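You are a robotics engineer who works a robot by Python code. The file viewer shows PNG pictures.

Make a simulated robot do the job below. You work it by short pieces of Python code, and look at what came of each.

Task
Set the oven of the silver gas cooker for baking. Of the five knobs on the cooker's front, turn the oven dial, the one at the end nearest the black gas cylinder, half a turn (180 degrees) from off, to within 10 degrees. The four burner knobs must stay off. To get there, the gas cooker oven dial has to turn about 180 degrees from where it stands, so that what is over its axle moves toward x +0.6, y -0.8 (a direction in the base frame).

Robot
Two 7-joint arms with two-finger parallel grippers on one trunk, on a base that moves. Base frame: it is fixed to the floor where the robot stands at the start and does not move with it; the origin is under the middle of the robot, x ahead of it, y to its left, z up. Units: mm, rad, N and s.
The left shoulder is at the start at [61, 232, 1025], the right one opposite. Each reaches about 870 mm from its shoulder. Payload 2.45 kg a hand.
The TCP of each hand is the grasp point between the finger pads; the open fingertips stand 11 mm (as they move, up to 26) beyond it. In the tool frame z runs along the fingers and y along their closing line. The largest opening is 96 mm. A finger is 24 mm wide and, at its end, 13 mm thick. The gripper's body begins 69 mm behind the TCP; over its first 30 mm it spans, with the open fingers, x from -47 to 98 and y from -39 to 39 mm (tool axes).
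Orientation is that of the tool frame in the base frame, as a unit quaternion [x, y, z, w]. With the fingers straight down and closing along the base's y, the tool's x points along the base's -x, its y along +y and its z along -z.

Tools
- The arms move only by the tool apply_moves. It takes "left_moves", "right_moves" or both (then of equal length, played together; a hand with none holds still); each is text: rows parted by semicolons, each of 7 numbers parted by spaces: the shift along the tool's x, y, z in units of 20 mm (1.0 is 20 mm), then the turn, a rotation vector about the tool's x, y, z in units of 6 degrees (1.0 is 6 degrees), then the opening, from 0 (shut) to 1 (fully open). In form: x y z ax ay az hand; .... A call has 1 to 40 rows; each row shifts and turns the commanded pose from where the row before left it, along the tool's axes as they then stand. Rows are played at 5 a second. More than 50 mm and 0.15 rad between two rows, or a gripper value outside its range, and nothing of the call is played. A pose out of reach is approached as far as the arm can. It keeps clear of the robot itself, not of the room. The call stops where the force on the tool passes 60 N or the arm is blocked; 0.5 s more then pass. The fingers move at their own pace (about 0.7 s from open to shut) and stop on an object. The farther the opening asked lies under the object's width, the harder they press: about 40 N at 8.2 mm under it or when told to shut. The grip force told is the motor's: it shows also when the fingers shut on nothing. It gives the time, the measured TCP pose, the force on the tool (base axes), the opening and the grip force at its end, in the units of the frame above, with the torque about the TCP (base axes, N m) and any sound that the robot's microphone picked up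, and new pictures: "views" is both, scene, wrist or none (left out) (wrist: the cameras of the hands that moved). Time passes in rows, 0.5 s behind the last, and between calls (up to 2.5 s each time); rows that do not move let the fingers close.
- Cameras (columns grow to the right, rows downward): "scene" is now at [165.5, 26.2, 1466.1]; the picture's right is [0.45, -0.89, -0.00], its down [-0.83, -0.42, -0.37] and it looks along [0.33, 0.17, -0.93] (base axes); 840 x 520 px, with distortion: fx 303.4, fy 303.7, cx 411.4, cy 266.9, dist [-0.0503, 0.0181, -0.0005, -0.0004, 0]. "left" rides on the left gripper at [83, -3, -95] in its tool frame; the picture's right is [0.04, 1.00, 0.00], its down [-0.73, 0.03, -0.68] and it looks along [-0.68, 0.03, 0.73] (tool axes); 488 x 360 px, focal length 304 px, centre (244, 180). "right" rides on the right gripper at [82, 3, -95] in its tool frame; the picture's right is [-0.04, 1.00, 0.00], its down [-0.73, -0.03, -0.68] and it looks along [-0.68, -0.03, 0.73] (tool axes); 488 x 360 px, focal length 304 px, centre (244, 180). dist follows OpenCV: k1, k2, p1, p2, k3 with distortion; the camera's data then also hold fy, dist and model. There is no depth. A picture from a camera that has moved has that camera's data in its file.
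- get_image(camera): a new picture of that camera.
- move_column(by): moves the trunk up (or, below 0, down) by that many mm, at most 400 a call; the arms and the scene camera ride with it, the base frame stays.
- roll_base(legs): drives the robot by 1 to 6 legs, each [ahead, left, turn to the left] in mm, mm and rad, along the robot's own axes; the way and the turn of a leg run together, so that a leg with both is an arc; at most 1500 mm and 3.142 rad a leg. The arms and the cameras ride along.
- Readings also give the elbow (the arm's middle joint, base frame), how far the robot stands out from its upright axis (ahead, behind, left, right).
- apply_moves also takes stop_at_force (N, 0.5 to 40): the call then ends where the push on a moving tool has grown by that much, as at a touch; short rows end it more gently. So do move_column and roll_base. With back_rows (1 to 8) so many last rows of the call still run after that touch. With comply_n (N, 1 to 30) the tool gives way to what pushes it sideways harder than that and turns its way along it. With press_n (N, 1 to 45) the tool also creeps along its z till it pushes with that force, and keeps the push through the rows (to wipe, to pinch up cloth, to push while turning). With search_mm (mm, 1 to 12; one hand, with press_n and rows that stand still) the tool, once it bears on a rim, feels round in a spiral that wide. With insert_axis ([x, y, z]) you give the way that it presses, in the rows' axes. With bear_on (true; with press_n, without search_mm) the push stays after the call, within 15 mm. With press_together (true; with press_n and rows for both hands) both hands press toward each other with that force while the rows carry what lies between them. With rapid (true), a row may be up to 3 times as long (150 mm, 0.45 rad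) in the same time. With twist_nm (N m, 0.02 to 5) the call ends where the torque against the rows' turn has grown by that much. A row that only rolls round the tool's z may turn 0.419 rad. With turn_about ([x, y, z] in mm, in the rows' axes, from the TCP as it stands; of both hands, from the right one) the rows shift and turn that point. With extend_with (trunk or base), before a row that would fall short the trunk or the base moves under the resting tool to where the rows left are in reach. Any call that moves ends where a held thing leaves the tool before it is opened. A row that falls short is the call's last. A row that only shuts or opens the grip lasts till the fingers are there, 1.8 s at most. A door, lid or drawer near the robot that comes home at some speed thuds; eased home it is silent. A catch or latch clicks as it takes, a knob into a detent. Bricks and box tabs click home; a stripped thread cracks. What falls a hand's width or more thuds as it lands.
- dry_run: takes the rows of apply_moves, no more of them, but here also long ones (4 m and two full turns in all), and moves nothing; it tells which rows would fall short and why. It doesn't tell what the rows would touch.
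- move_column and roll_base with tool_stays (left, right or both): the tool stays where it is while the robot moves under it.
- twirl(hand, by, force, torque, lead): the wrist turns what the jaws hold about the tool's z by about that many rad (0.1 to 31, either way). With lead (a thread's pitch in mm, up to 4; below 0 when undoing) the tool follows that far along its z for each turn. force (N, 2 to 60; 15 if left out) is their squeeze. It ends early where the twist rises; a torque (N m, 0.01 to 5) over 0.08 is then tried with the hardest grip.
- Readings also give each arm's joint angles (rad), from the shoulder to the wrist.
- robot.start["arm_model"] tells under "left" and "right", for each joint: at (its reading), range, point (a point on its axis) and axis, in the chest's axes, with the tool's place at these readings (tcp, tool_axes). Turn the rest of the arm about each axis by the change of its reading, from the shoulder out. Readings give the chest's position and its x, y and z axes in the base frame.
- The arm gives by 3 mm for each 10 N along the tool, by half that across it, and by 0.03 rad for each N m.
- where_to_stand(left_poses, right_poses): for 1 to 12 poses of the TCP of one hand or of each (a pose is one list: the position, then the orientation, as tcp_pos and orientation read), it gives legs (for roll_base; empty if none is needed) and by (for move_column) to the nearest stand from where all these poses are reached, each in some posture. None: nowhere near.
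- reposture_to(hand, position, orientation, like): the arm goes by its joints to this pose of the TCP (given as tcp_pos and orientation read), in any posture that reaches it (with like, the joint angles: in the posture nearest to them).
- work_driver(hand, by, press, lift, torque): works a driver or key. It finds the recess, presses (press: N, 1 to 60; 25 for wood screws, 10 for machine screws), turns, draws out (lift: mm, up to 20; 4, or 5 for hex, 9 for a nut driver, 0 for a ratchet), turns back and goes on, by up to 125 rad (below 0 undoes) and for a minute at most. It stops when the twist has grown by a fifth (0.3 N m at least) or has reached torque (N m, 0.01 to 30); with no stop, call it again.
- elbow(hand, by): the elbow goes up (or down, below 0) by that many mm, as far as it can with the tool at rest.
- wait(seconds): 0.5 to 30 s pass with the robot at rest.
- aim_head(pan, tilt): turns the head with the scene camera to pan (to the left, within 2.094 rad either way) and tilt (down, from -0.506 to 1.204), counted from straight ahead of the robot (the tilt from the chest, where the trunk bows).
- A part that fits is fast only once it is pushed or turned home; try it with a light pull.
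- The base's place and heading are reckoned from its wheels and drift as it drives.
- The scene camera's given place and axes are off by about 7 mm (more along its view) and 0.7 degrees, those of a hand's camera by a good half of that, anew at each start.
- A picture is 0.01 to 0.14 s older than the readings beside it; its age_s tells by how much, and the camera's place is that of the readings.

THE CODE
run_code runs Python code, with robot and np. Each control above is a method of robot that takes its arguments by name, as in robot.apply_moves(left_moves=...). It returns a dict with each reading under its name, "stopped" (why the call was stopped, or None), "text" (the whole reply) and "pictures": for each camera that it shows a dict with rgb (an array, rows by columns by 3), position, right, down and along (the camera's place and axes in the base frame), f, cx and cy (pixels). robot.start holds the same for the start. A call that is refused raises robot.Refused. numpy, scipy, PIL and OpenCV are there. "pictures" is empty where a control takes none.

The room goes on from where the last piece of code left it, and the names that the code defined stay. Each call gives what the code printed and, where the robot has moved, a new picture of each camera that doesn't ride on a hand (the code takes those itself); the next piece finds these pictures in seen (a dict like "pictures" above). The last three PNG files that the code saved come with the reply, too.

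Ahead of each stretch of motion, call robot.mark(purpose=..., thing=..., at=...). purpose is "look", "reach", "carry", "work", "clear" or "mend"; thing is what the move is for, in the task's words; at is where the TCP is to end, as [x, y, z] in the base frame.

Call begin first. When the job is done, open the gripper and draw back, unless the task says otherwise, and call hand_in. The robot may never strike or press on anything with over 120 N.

Request:
begin()

```text
The code runs in /workdir/runs/start0.
clock: 0.0
left_tcp_pos: [521.6, 116.1, 941.0]
left_orientation: [0.0, 1.0, 0.001, -0.001]
left_wrist_force: [0.4, -0.6, -0.6]
left_ft_torque: [0.03, 0.04, -0.03]
left_finger_gap: 95.9
left_grip_force: 0.0
left_joint angles: [1.696, 0.485, -1.098, 1.677, 1.546, -2.012, 1.171]
left_elbow: [379.0, 369.0, 1016.8]
right_tcp_pos: [330.6, -195.9, 881.6]
right_orientation: [0.0, 1.0, 0.0, 0.0]
right_wrist_force: [-0.4, 0.5, 0.0]
right_ft_torque: [0.0, 0.0, 0.0]
right_finger_gap: 95.8
right_grip_force: 0.1
right_joint angles: [1.381, 0.871, -0.867, 2.477, -1.412, 2.011, -1.588]
right_elbow: [289.1, -480.8, 951.5]
trunk travel left (down, up): [-196.0, 371.0]
robot x, y, heading: [-4.3, 0.9, 0.001]
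stands out: [571.0, 295.0, 445.0, 558.0]
chest position: [45.4, -0.5, 1027.1]
chest axes: [[0.9797, 0.0001, -0.2005], [0.0, 1.0, 0.0007], [0.2005, -0.0007, 0.9797]]
head pan, tilt: [0.469, 1.185]
at 0 s; pictures: scene
```

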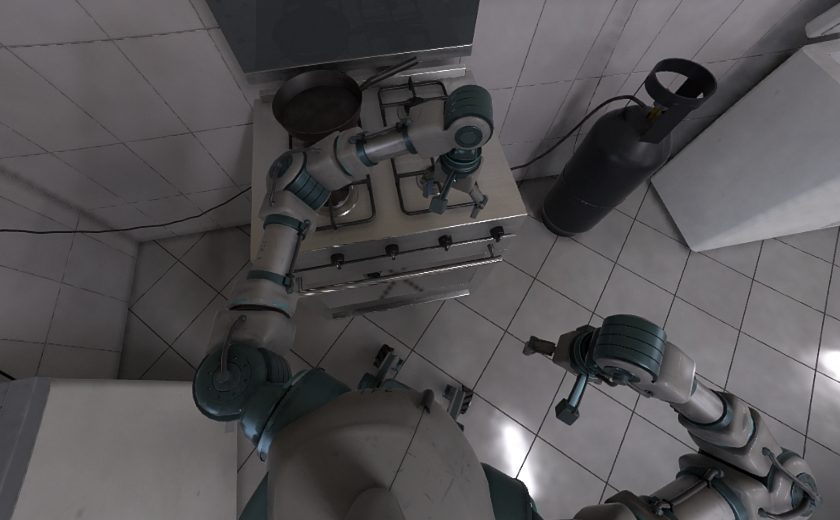

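```python
from PIL import Image
import json
s=robot.start
print(s.keys())
for k,v in s.items():
    if k not in('pictures','text'): print(k,v)
p=s['pictures']['scene']
print({k:v for k,v in p.items() if k!='rgb'})
im=Image.fromarray(p['rgb'])
im.crop((270,170,560,330)).resize((1450,800),Image.LANCZOS).save('a.png')
for c in ('left','right'):
    r=robot.get_image(camera=c)
    q=r['pictures'][c]
    print({k:v for k,v in q.items() if k!='rgb'})
    Image.fromarray(q['rgb']).resize((976,720),Image.LANCZOS).save(c+'.png')
```

```text
dict_keys(['stopped', 'text', 'clock', 'left_tcp_pos', 'left_orientation', 'left_wrist_force', 'left_ft_torque', 'left_finger_gap', 'left_grip_force', 'left_joint angles', 'left_elbow', 'right_tcp_pos', 'right_orientation', 'right_wrist_force', 'right_ft_torque', 'right_finger_gap', 'right_grip_force', 'right_joint angles', 'right_elbow', 'trunk travel left (down, up)', 'robot x, y, heading', 'stands out', 'chest position', 'chest axes', 'head pan, tilt', 'pictures', 'arm_model'])
stopped None
clock 0.0
left_tcp_pos [521.6, 116.1, 941.0]
left_orientation [0.0, 1.0, 0.001, -0.001]
left_wrist_force [0.4, -0.6, -0.6]
left_ft_torque [0.03, 0.04, -0.03]
left_finger_gap 95.9
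left_grip_force 0.0
left_joint angles [1.696, 0.485, -1.098, 1.677, 1.546, -2.012, 1.171]
left_elbow [379.0, 369.0, 1016.8]
right_tcp_pos [330.6, -195.9, 881.6]
right_orientation [0.0, 1.0, 0.0, 0.0]
right_wrist_force [-0.4, 0.5, 0.0]
right_ft_torque [0.0, 0.0, 0.0]
right_finger_gap 95.8
right_grip_force 0.1
right_joint angles [1.381, 0.871, -0.867, 2.477, -1.412, 2.011, -1.588]
right_elbow [289.1, -480.8, 951.5]
trunk travel left (down, up) [-196.0, 371.0]
robot x, y, heading [-4.3, 0.9, 0.001]
stands out [571.0, 295.0, 445.0, 558.0]
chest position [45.4, -0.5, 1027.1]
chest axes [[0.9797, 0.0001, -0.2005], [0.0, 1.0, 0.0007], [0.2005, -0.0007, 0.9797]]
head pan, tilt [0.469, 1.185]
arm_model {'left': {'at': [1.69646, 0.48468, -1.09764, 1.67674, 1.54706, -2.01324, 1.17094], 'range': [[-1.15192, 2.96706], [-0.40143, 2.56563], [-2.56563, 2.56563], [0.03491, 2.51327], [-2.86234, 2.86234], [-2.00713, 2.00713], [-3.00197, 3.00197]], 'point': [[14.7, 162.1, 0.4], [14.7, 233.1, 0.3], [105.1, 281.0, 12.2], [326.6, 369.0, 55.2], [380.3, 296.2, 110.1], [435.6, 116.9, 215.9], [446.8, 116.9, 162.1]], 'axis': [[-0.0001, -1.0, 0.0007], [-0.1303, 0.0007, 0.9915], [-0.8774, -0.4658, -0.115], [0.3264, -0.4039, -0.8546], [-0.2569, 0.8322, -0.4914], [-0.9017, -0.3894, -0.1881], [-0.2044, 0.0004, 0.9789]], 'slides': [False, False, False, False, False, False, False], 'tcp': [477.8, 116.8, 13.7], 'tool_axes': [[-0.9789, -0.0002, -0.2044], [-0.0001, 1.0, -0.0005], [0.2044, -0.0004, -0.9789]]}, 'right': {'at': [1.37986, 0.87127, -0.86743, 2.47715, -1.4118, 2.00992, -1.58895], 'range': [[-1.15192, 2.96706], [-0.40143, 2.56563], [-2.56563, 2.56563], [0.03491, 2.51327], [-2.86234, 2.86234], [-2.00713, 2.00713], [-3.00197, 3.00197]], 'point': [[14.7, -160.7, 0.6], [14.7, -231.7, 0.6], [79.8, -310.5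, -11.6], [252.9, -479.4, -24.0], [274.2, -390.2, 28.8], [259.0, -195.1, 118.9], [270.2, -195.2, 65.1]], 'axis': [[-0.0001, -1.0, 0.0007], [-0.1849, -0.0006, -0.9827], [0.6326, -0.7653, -0.1186], [-0.3453, -0.4158, 0.8414], [-0.0707, 0.9055, 0.4185], [-0.9787, 0.0182, -0.2045], [0.2045, -0.0011, -0.9789]], 'slides': [False, False, False, False, False, False, False], 'tcp': [301.2, -195.4, -83.3], 'tool_axes': [[-0.9789, 0.0, -0.2045], [0.0003, 1.0, -0.0011], [0.2045, -0.0011, -0.9789]]}}
{'position': array([ 165.5,   26.2, 1466.1]), 'right': array([ 0.4528, -0.8916, -0.0029]), 'down': array([-0.8281, -0.4194, -0.372 ]), 'along': array([ 0.3305,  0.1708, -0.9282]), 'f': 303.4, 'cx': 411.4, 'cy': 266.9, 'fy': 303.7, 'dist': array([-0.0503,  0.0181, -0.0005, -0.0004,  0.    ]), 'model': 'radial', 'age_s': 0.021}
{'position': array([ 438.3,  111.7, 1037.2]), 'right': array([-0.0414,  0.9992,  0.002 ]), 'down': array([0.7334, 0.029 , 0.6792]), 'along': array([ 0.6786,  0.0296, -0.734 ]), 'f': 304.4, 'cx': 244.0, 'cy': 180.0, 'age_s': 0.049}
{'position': array([ 247.3, -194.7,  978.3]), 'right': array([ 0.0396,  0.9992, -0.0014]), 'down': array([ 0.7352, -0.0282,  0.6773]), 'along': array([ 0.6767, -0.0278, -0.7357]), 'f': 304.4, 'cx': 244.0, 'cy': 180.0, 'age_s': 0.023}
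at 0 s; pictures: a.png, left.png, right.png
```

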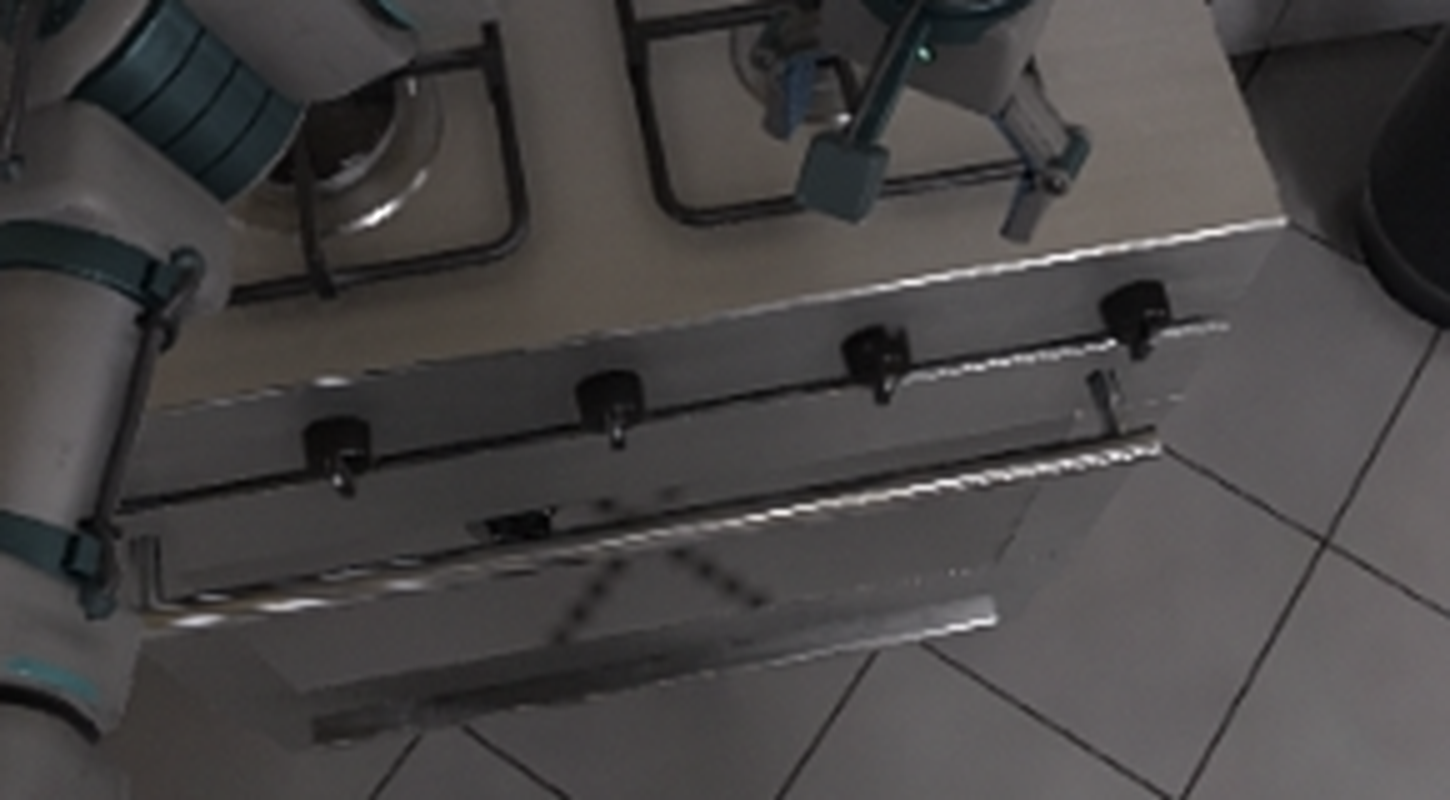

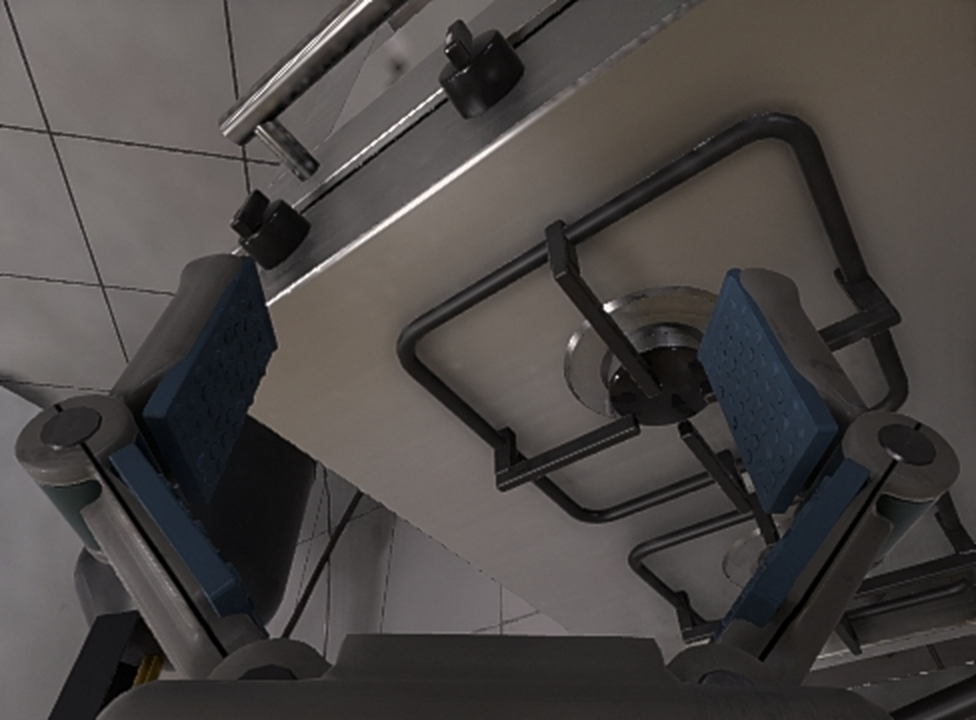

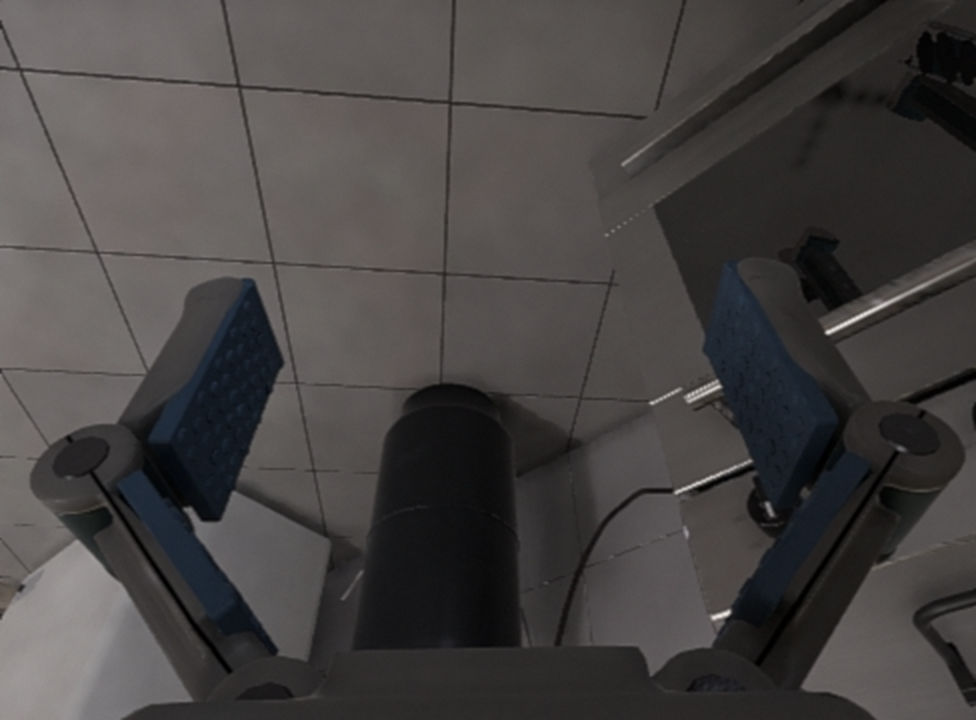

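```python
import cv2
from scipy.spatial.transform import Rotation as R
P0={c:robot.get_image(camera=c)['pictures'][c] for c in('scene','left','right')}
def crop(p,box,k,name,gain=1.0,gamma=0.6):
    a=p['rgb'].astype(float)/255
    a=np.clip((a*gain)**gamma,0,1)
    im=Image.fromarray((a*255).astype(np.uint8)).crop(box)
    im=im.resize((im.width*k,im.height*k),Image.BICUBIC)
    im.save(name)
crop(P0['scene'],(430,200,540,280),12,'a.png')
crop(P0['left'],(90,0,290,170),6,'b.png')
crop(P0['right'],(310,160,488,330),6,'c.png')
```

```text
at 0 s; pictures: a.png, b.png, c.png
```

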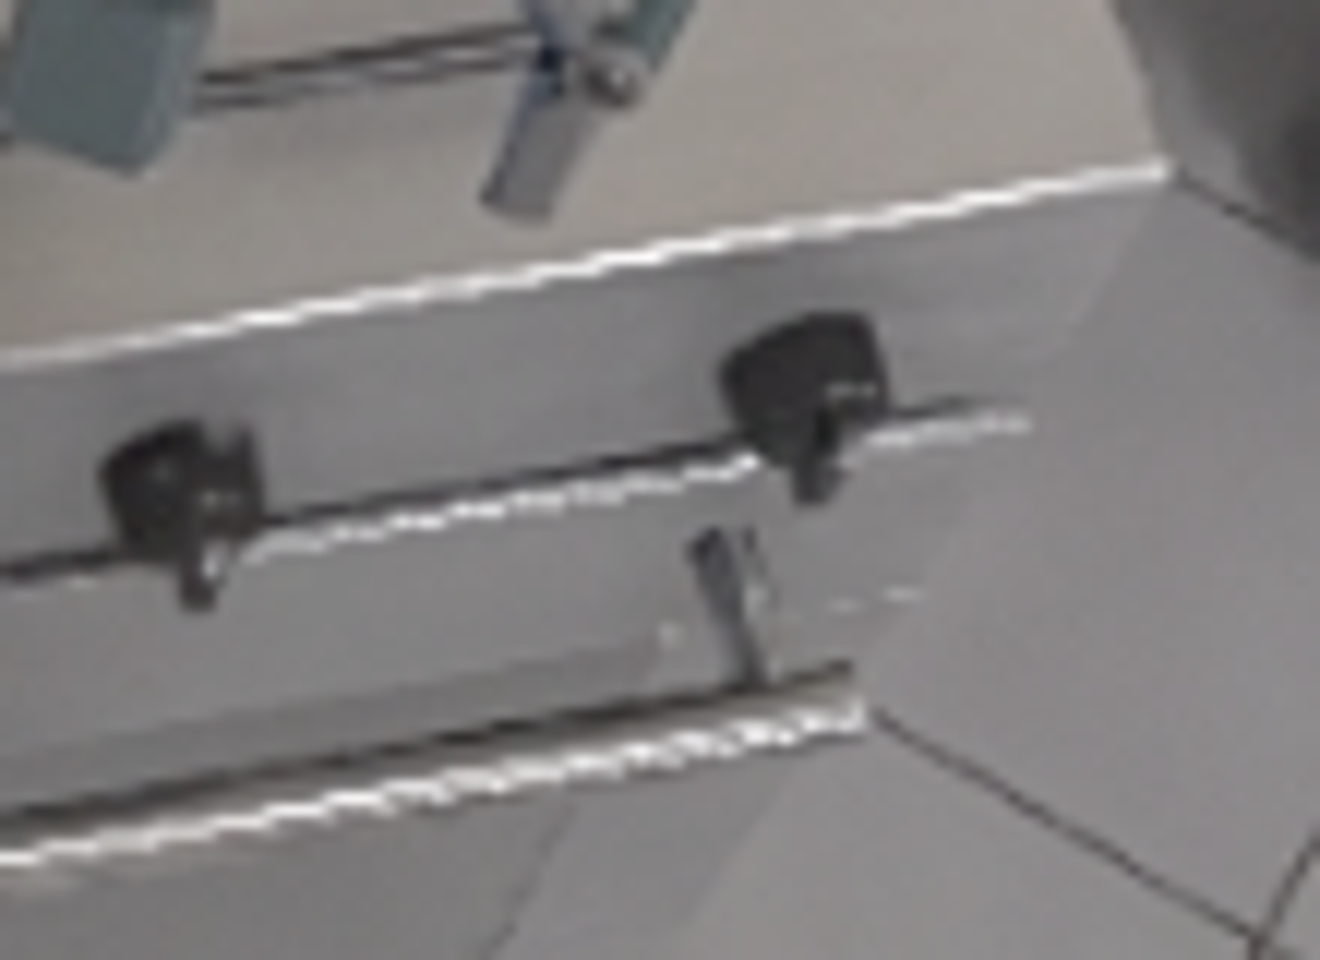

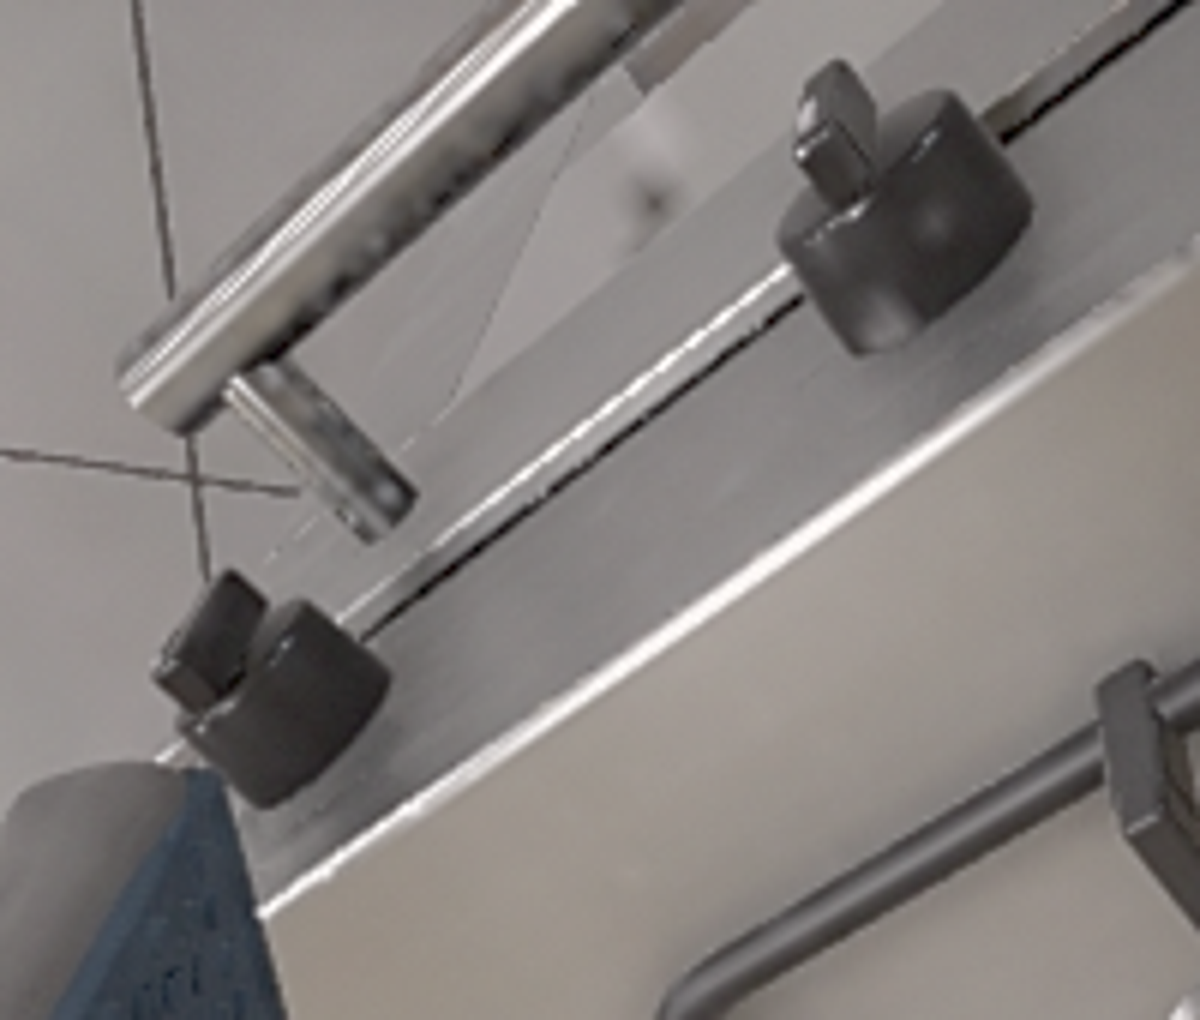

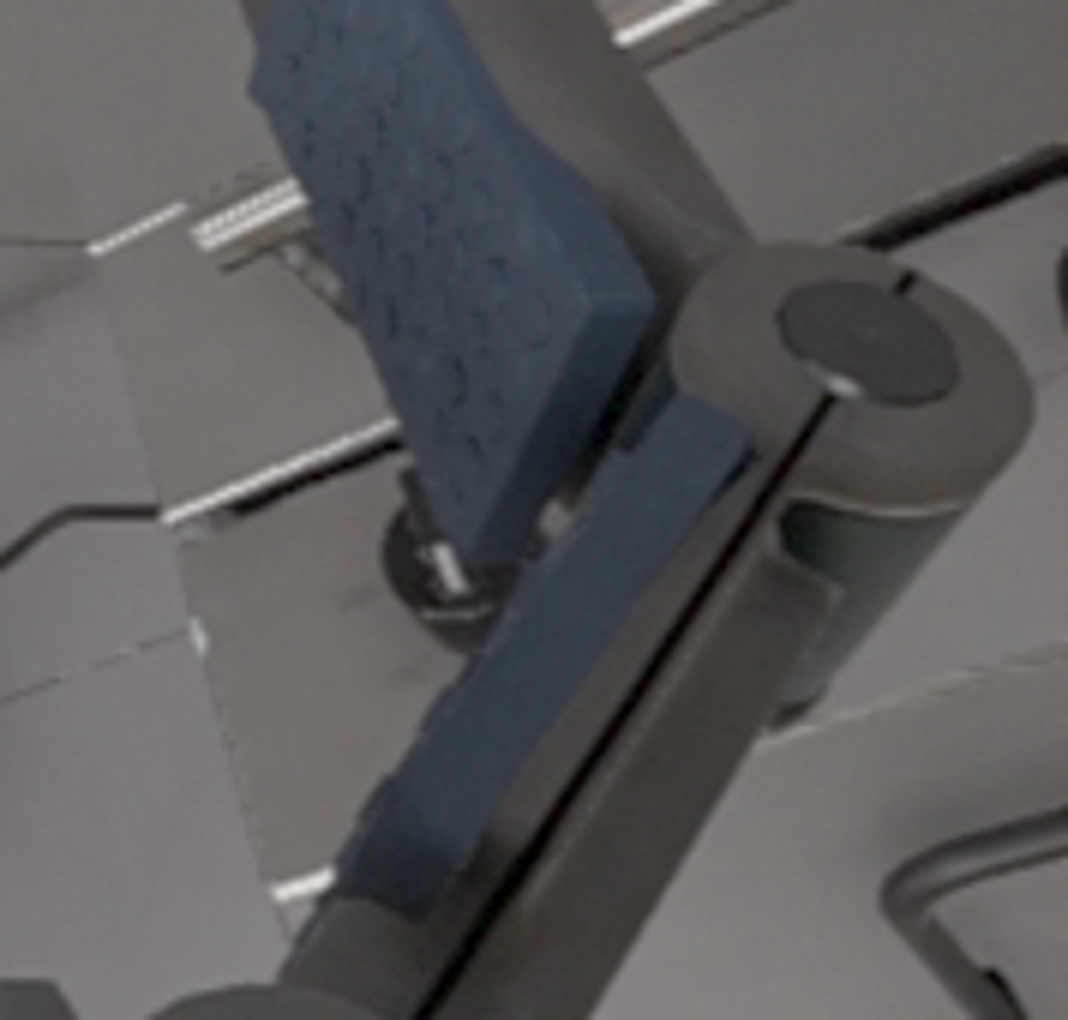

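```python
def ray(p,u,v):
    if 'dist' in p and p['dist'] is not None:
        K=np.array([[p['f'],0,p['cx']],[0,p.get('fy',p['f']),p['cy']],[0,0,1]])
        x,y=cv2.undistortPoints(np.array([[[u,v]]],float),K,np.array(p['dist'],float))[0,0]
    else:
        x,y=(u-p['cx'])/p['f'],(v-p['cy'])/p['f']
    d=x*p['right']+y*p['down']+p['along']
    return np.array(p['position'],float),d/np.linalg.norm(d)
def proj(p,X):
    X=np.atleast_2d(X)-p['position']
    c=np.stack([X@p['right'],X@p['down'],X@p['along']],1)
    K=np.array([[p['f'],0,p['cx']],[0,p.get('fy',p['f']),p['cy']],[0,0,1]])
    d=np.array(p['dist'],float) if 'dist' in p else np.zeros(5)
    return cv2.projectPoints(c,np.zeros(3),np.zeros(3),K,d)[0][:,0]
def tri(rs):
    A=np.zeros((3,3));b=np.zeros(3)
    for o,d in rs:
        M=np.eye(3)-np.outer(d,d);A+=M;b+=M@o
    X=np.linalg.solve(A,b)
    return X,[round(float(np.linalg.norm(np.cross(X-o,d))),1) for o,d in rs]
def onz(r,z):
    o,d=r;return o+d*(z-o[2])/d[2]
S=lambda x,y:ray(P0['scene'],430+x/12-.5,200+y/12-.5)
L=lambda x,y:ray(P0['left'],90+x/6-.5,y/6-.5)
Rr=lambda x,y:ray(P0['right'],310+x/6-.5,160+y/6-.5)
np.set_printoptions(precision=2,suppress=True)
print('rib top',tri([S(825,455),L(162,668),Rr(457,595)]))
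print('rib top LR',tri([L(162,668),Rr(457,595)]))
print('rib bottom',tri([S(812,500),L(225,572),Rr(415,470)]))
print('rib bottom LR',tri([L(225,572),Rr(415,470)]))
print('rib2 top',tri([S(205,555),L(815,138)]))
print('rib2 bot',tri([S(197,607),L(828,65)]))
print('handle end',tri([S(858,695),L(150,400),Rr(207,245)]))
print('corner',tri([S(1168,168),Rr(275,890)]))
for z in (840,850,860,870):
    a=[onz(S(1168,168),z),onz(S(0,362),z),onz(ray(P0['scene'],302,252),z),onz(L(262,912),z),onz(L(1190,255),z),onz(Rr(275,890),z),onz(Rr(1060,660),z)]
    print(z,np.array(a))
    for i,j in((0,1),(0,2),(3,4),(5,6)):
        d=a[i]-a[j];print(np.degrees(np.arctan2(d[1],d[0])),end=' ')
    print()
```

```text
rib top (array([607.74, -14.98, 747.18]), [7.3, 3.2, 4.3])
rib top LR (array([611.32, -17.6 , 747.11]), [0.3, 0.3])
rib bottom (array([610.56, -14.92, 712.67]), [1.9, 0.8, 1.5])
rib bottom LR (array([610.58, -15.98, 712.86]), [0.7, 0.7])
rib2 top (array([516.84, 101.11, 749.62]), [2.2, 2.2])
rib2 bot (array([513.44, 100.88, 728.62]), [0.6, 0.6])
handle end (array([606.23, -48.61, 642.87]), [2.5, 1.6, 1.1])
corner (array([683.14, -51.72, 780.73]), [1.0, 1.0])
840 [[637.65 -44.19 840.  ]
 [491.16 146.08 840.  ]
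 [308.16 380.92 840.  ]
 [592.69  28.47 840.  ]
 [502.7  142.05 840.  ]
 [553.4  -94.96 840.  ]
 [485.07   0.48 840.  ]]
-52.40758398765308 -52.22182106947335 -51.6100944267941 -54.39828031367393 
850 [[ 630.11  -43.07  850.  ]
 [ 485.96  144.16  850.  ]
 [ 305.88  375.25  850.  ]
 [ 584.86   32.69  850.  ]
 [ 499.43  140.52  850.  ]
 [ 531.27 -102.17  850.  ]
 [ 467.87  -13.63  850.  ]]
-52.40758398765307 -52.221821069473336 -51.610094426794085 -54.3982803136739 
860 [[ 622.57  -41.94  860.  ]
 [ 480.76  142.25  860.  ]
 [ 303.6   369.58  860.  ]
 [ 577.03   36.91  860.  ]
 [ 496.17  138.98  860.  ]
 [ 509.14 -109.38  860.  ]
 [ 450.68  -27.74  860.  ]]
-52.40758398765307 -52.221821069473336 -51.610094426794085 -54.398280313673894 
870 [[ 615.02  -40.82  870.  ]
 [ 475.55  140.33  870.  ]
 [ 301.32  363.92  870.  ]
 [ 569.2    41.13  870.  ]
 [ 492.9   137.44  870.  ]
 [ 487.   -116.6   870.  ]
 [ 433.49  -41.85  870.  ]]
-52.40758398765307 -52.221821069473336 -51.610094426794085 -54.39828031367389
at 0 s; pictures: none, as the robot has not moved
```

```python
from PIL import ImageDraw
from scipy.optimize import least_squares
def frame(yaw):
    n=np.array([np.cos(yaw),np.sin(yaw),0]);t=np.array([np.sin(yaw),-np.cos(yaw),0]);return n,t,np.array([0,0,1.])
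def knob_lines(C,yaw,ang=0,r=20,h=22,w=8,l=35,d=14):
    n,t,u=frame(yaw)
    a=u*np.cos(ang)+t*np.sin(ang); b=np.cross(n,a)
    th=np.linspace(0,2*np.pi,50)
    Ls=[C+n*k+r*(np.outer(np.cos(th),t)+np.outer(np.sin(th),u)) for k in(d,d+h)]
    q=[(1,1),(1,-1),(-1,-1),(-1,1),(1,1)]
    for k in(0,d): Ls.append(np.array([C+n*k+a*i*l/2+b*j*w/2 for i,j in q]))
    for i,j in q[:4]: Ls.append(np.array([C+n*k+a*i*l/2+b*j*w/2 for k in(0,d)]))
    return Ls
def overlay(p,box,k,name,Ls,gamma=0.6):
    crop(p,box,k,name,gamma=gamma)
    im=Image.open(name);dr=ImageDraw.Draw(im)
    for Ln in Ls:
        uv=(proj(p,Ln)+.5-np.array(box[:2]))*k
        dr.line([tuple(x) for x in uv],fill=(255,60,0),width=1)
    im.save(name)
yaw=np.radians(37.9);n,t,u=frame(yaw)
C=np.array([611,-16.8,730.])
Ls=knob_lines(C,yaw)+knob_lines(C-t*150,yaw)
overlay(P0['left'],(90,0,290,170),6,'b.png',Ls)
overlay(P0['scene'],(430,200,540,280),12,'a.png',Ls)
overlay(P0['right'],(340,210,420,290),10,'c.png',Ls)

def rows_path(poses,p,Rm):
    out=[]
    for (p2,R2,g) in poses:
        d=Rm.T@(p2-p)/20; a=np.degrees(R.from_matrix(Rm.T@R2).as_rotvec())/6
        out.append(' '.join('%.4f'%x for x in (*d,*a,g)));p,Rm=p2,R2
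    return ';'.join(out)
p0=np.array(s['right_tcp_pos']);R0=R.from_quat(s['right_orientation']).as_matrix()
Rdn=np.stack([-u,np.cross(n,-u),n],1)
Rz=lambda a:R.from_rotvec([0,0,a]).as_matrix()
for name,Rg in(('down',Rdn),('up',Rdn@Rz(-np.pi))):
    ps=[(C-n*90,Rg,.35),(C-n*12,Rg,.35)]+[(C-n*12,Rg@Rz(np.pi*i/6),0.35) for i in range(1,7)]+[(C-n*100,Rg@Rz(np.pi),.35)]
    print(name,robot.dry_run(right_moves=rows_path(ps,p0,R0))['text'])
```

```text
down right hand would fall short: row 1 (row 1: joint 4 at its end (1 is at the shoulder); short by 250.0 mm and 1.466 rad; another posture of the arm reaches the last pose; with extend_with the robot looks for a place from which the rows are in reach)
up every row is in reach
at 0 s; pictures: scene, b.png, a.png, c.png
```

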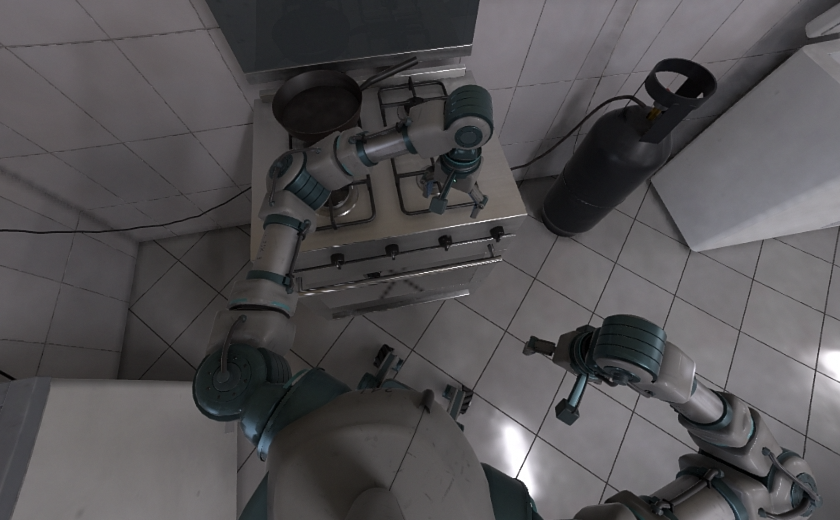

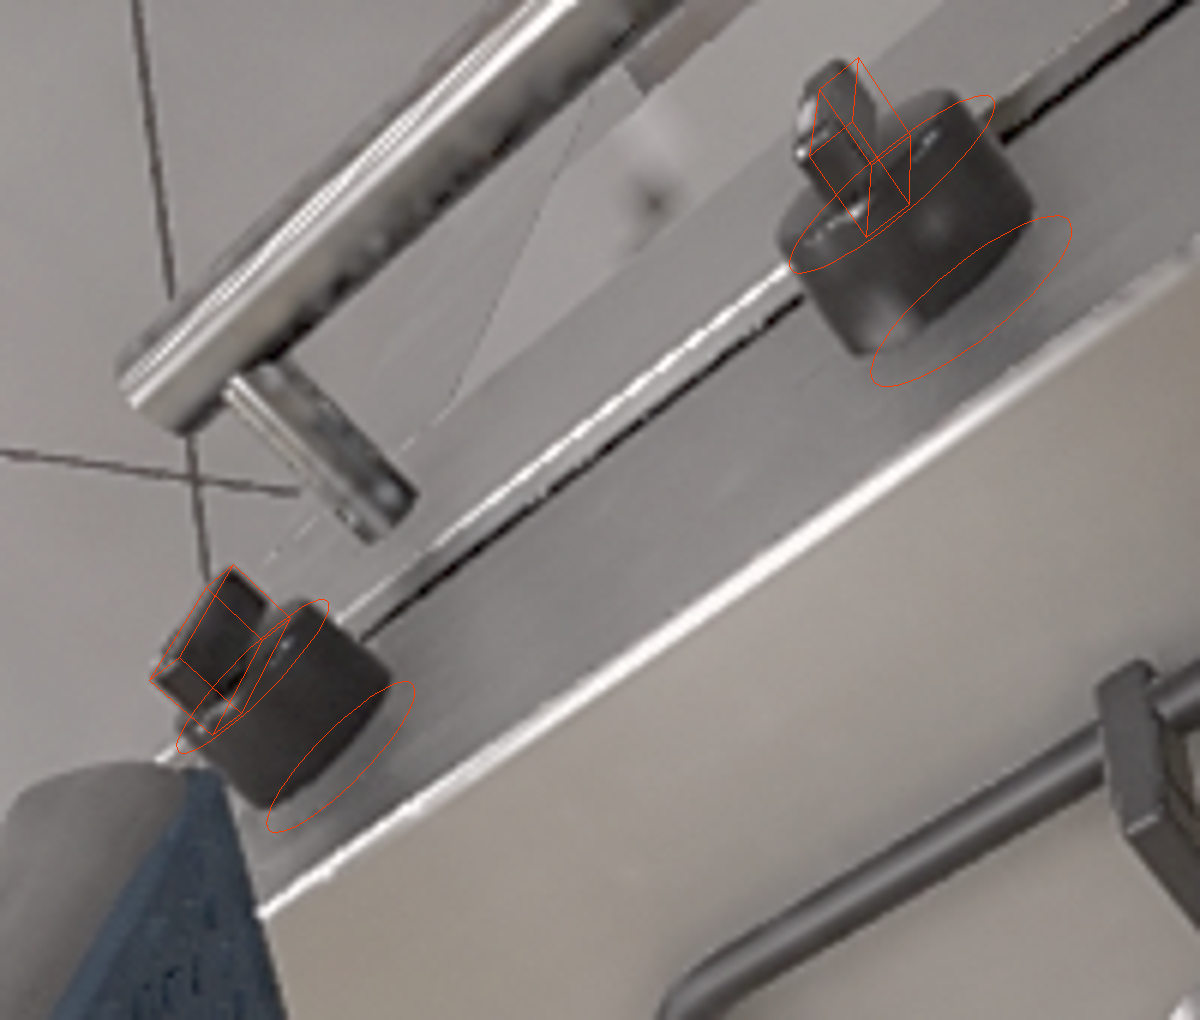

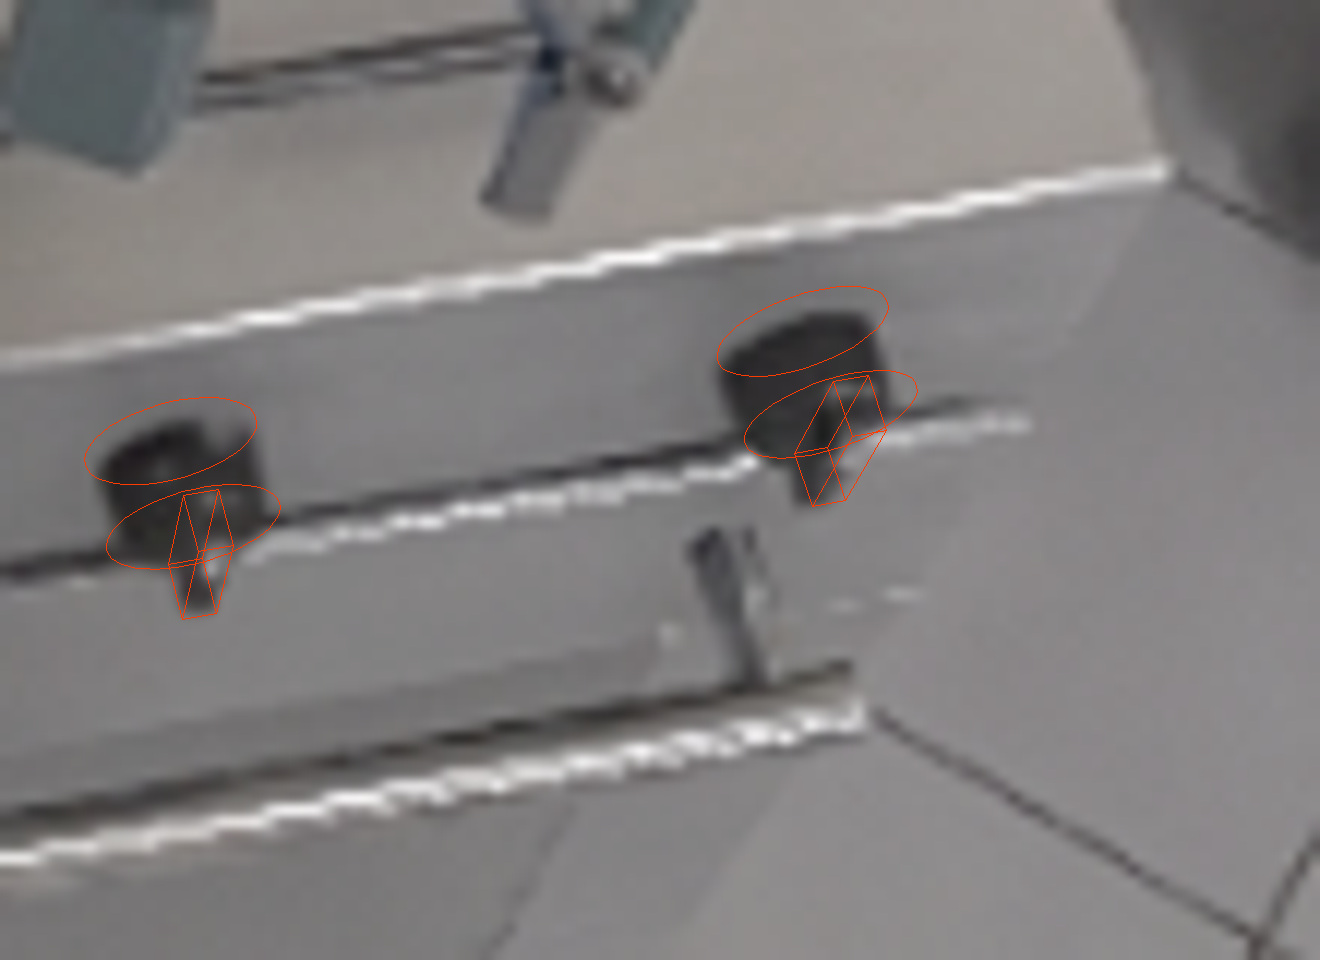

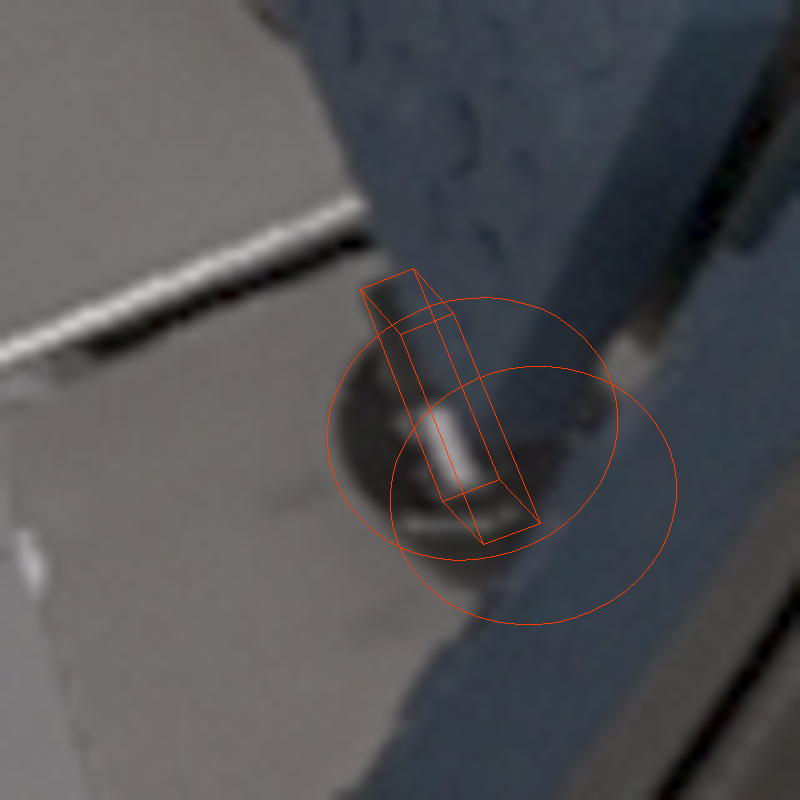

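```python
am=s['arm_model']['right']
def fk(q,rd=s,am=am,pts=False):
    T=np.eye(4);Ps=[]
    for i in range(7):
        a=np.array(am['axis'][i]);a/=np.linalg.norm(a);p=np.array(am['point'][i])
        Ps.append(T[:3,:3]@p+T[:3,3])
        Ri=R.from_rotvec(a*(q[i]-am['at'][i])).as_matrix()
        Ti=np.eye(4);Ti[:3,:3]=Ri;Ti[:3,3]=p-Ri@p
        T=T@Ti
    Rc=np.array(rd['chest axes']).T;pc=np.array(rd['chest position'])
    p=Rc@(T[:3,:3]@np.array(am['tcp'])+T[:3,3])+pc
    Rm=Rc@T[:3,:3]@np.array(am['tool_axes']).T
    if pts: return [Rc@x+pc for x in Ps]
    return p,Rm
q0=np.array(s['right_joint angles']);print(fk(q0))
rng=np.array(am['range'])
def ik(p,Rm,q,w=3,rd=s):
    q=np.clip(q,rng[:,0]+1e-3,rng[:,1]-1e-3)
    def f(x):
        a,b=fk(x,rd);return np.r_[a-p,200*R.from_matrix(b@Rm.T).as_rotvec(),w*(x-q),0.3*(x-rng.mean(1))]
    r=least_squares(f,q,bounds=(rng[:,0],rng[:,1]));return r.x,np.linalg.norm(r.fun[:6])
Rup=Rdn@Rz(-np.pi)
for name,Rg in(('down',Rdn),('up',Rup)):
    q=q0.copy();rv=R.from_matrix(R0.T@Rg).as_rotvec();print(name,np.degrees(np.linalg.norm(rv)))
    for k in np.linspace(0,1,13)[1:]:
        pp=p0+(C-n*90-p0)*k;RR=R0@R.from_rotvec(rv*k).as_matrix()
        q,e=ik(pp,RR,q);print(q,round(e,1),fk(q,pts=True)[3],pp+RR@[82,3,-95])
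    q,e=ik(C-n*12,Rg,q);print('at',q,e)
```

```text
(array([ 324.05, -195.95,  885.37]), array([[-1.  ,  0.  ,  0.01],
       [ 0.  ,  1.  , -0.  ],
       [-0.01, -0.  , -1.  ]]))
down 96.05355208901412
[ 1.34  0.88 -0.89  2.49 -1.6   1.93 -1.7 ] 0.0 [ 282.37 -482.32  942.95] [ 254.82 -190.24  952.9 ]
[ 1.29  0.9  -0.92  2.51 -1.77  1.85 -1.78] 2.3 [ 275.49 -485.27  934.08] [ 262.87 -187.5   927.58]
[ 1.24  0.91 -0.94  2.51 -1.94  1.75 -1.87] 7.9 [ 268.14 -487.49  923.72] [ 272.92 -184.56  900.87]
[ 1.17  0.92 -0.97  2.51 -2.12  1.63 -1.94] 11.3 [ 257.41 -490.83  911.4 ] [ 285.13 -181.25  873.06]
[ 1.08  0.94 -1.    2.51 -2.31  1.48 -2.01] 11.1 [ 242.64 -495.06  897.23] [ 299.59 -177.45  844.44]
[ 0.98  0.96 -1.03  2.51 -2.54  1.32 -2.04] 5.5 [ 224.68 -499.36  882.54] [ 316.36 -173.02  815.32]
[ 0.89  0.97 -1.06  2.49 -2.76  1.16 -2.05] 0.0 [ 209.22 -500.63  868.53] [ 335.46 -167.86  786.02]
[ 0.49  0.79 -0.7   2.41 -2.86  1.04 -2.37] 0.4 [ 156.8  -462.9   787.78] [ 356.85 -161.86  756.87]
[ 0.28  0.59 -0.5   2.32 -2.86  0.86 -2.7 ] 0.2 [ 110.29 -410.99  734.45] [ 380.46 -154.94  728.19]
[ 0.24  0.54 -0.49  2.2  -2.86  0.62 -2.82] 0.0 [ 100.14 -397.23  724.87] [ 406.16 -147.03  700.29]
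[ 0.26  0.53 -0.54  2.06 -2.86  0.36 -2.88] 0.0 [ 105.75 -393.07  723.42] [ 433.8  -138.08  673.47]
[ 0.32  0.52 -0.61  1.9  -2.86  0.11 -2.92] 0.0 [ 121.54 -388.68  723.92] [ 463.18 -128.08  648.  ]
at [ 0.51  0.38 -0.69  1.68 -2.86  0.11 -2.93] 0.017573470849624278
up 153.44966705258298
[ 1.28  0.92 -0.83  2.39 -1.45  1.86 -1.59] 0.0 [ 268.67 -492.1   937.53] [ 271.44 -185.34  968.41]
[ 1.18  0.97 -0.79  2.33 -1.46  1.7  -1.57] 0.0 [ 249.48 -502.19  925.22] [ 293.96 -179.21  959.41]
[ 1.08  1.   -0.76  2.27 -1.46  1.54 -1.53] 0.0 [ 230.78 -509.91  913.29] [ 315.9  -174.3   949.41]
[ 0.97  1.02 -0.72  2.23 -1.46  1.36 -1.49] 0.0 [ 213.1  -515.04  901.15] [ 337.05 -170.34  938.3 ]
[ 0.86  1.03 -0.69  2.19 -1.46  1.18 -1.44] 0.0 [ 196.95 -517.19  887.85] [ 357.22 -167.01  925.99]
[ 0.75  1.03 -0.67  2.16 -1.46  0.99 -1.39] 0.0 [ 182.62 -515.82  872.27] [ 376.27 -163.98  912.46]
[ 0.65  1.   -0.65  2.12 -1.47  0.81 -1.33] 0.0 [ 170.07 -510.23  853.54] [ 394.14 -160.87  897.76]
[ 0.56  0.94 -0.64  2.09 -1.5   0.64 -1.25] 0.0 [ 159.06 -499.75  831.51] [ 410.78 -157.33  882.  ]
[ 0.48  0.87 -0.63  2.05 -1.56  0.47 -1.15] 0.0 [ 149.29 -483.61  806.65] [ 426.25 -153.03  865.32]
[ 0.4   0.77 -0.61  2.01 -1.7   0.33 -0.99] 0.1 [ 137.78 -457.49  775.85] [ 440.65 -147.66  847.94]
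[ 0.29  0.57 -0.51  1.96 -1.9   0.28 -0.83] 0.1 [ 115.32 -406.17  732.44] [ 454.12 -140.98  830.08]
[ 0.21  0.34 -0.4   1.9  -2.05  0.26 -0.75] 0.1 [  91.89 -336.64  697.86] [ 466.86 -132.81  812.  ]
at [ 0.39  0.2  -0.45  1.68 -2.09  0.27 -0.77] 0.013495824808379058
at 0 s; pictures: none, as the robot has not moved
```

```python
def ease(N,ramp=3):
    v=np.array([min(1,(i+1)/(ramp+1),(N-i)/(ramp+1)) for i in range(N)]);return np.cumsum(v)/v.sum()
def seg(pa,Ra,ga,pb,Rb,gb,N,ramp=3):
    rv=R.from_matrix(Ra.T@Rb).as_rotvec()
    return [(pa+(pb-pa)*k,Ra@R.from_rotvec(rv*k).as_matrix(),ga+(gb-ga)*k) for k in ease(N,ramp)]
pre=C-n*70
rows=rows_path(seg(p0,R0,1.0,pre,Rup,0.30,23),p0,R0)
d=robot.dry_run(right_moves=rows);print(d['text'])
if 'every row' in d['text']:
    robot.mark(purpose='reach',thing='oven dial',at=[float(x) for x in C-n*16])
    r1=robot.apply_moves(right_moves=rows,views='both');print(r1['text'])
    P1=dict(r1['pictures']);P1['left']=robot.get_image(camera='left')['pictures']['left']
    P1['right']=robot.get_image(camera='right')['pictures']['right']
    kw=dict(r=18.5,h=19,w=6,l=33,d=12)
    overlay(P1['right'],(0,0,488,360),3,'a.png',knob_lines(C,yaw,**kw))
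    crop(P1['right'],(180,30,310,160),8,'b.png')
    crop(P1['left'],(0,0,488,360),2,'c.png')
```

```text
every row is in reach
clock: 5.6
left_tcp_pos: [521.3, 116.6, 940.5]
left_orientation: [0.0, 1.0, 0.001, -0.001]
left_wrist_force: [0.4, 0.7, 0.4]
left_ft_torque: [-0.01, 0.02, -0.01]
left_finger_gap: 95.9
left_grip_force: 0.0
left_joint angles: [1.696, 0.483, -1.098, 1.676, 1.548, -2.014, 1.171]
left_elbow: [379.0, 369.0, 1016.8]
right_tcp_pos: [553.7, -60.5, 732.6]
right_orientation: [0.669, 0.23, 0.669, -0.228]
right_wrist_force: [0.0, 0.4, 0.0]
right_ft_torque: [0.0, 0.0, -0.03]
right_finger_gap: 29.7
right_grip_force: 0.1
right_joint angles: [0.265, 0.358, -0.457, 1.885, -2.232, 0.236, -0.548]
right_elbow: [109.7, -340.7, 701.1]
right joints allow a turn about the tool's z of: [2.967, -3.142]
trunk travel left (down, up): [-196.0, 371.0]
robot x, y, heading: [-4.3, 0.9, 0.001]
stands out: [591.0, 295.0, 445.0, 413.0]
chest position: [46.5, -0.6, 1025.8]
chest axes: [[0.9796, 0.0, -0.2007], [0.0, 1.0, 0.0], [0.2007, 0.0, 0.9796]]
head pan, tilt: [0.469, 1.185]
at 6 s; pictures: scene, a.png, b.png, c.png
```

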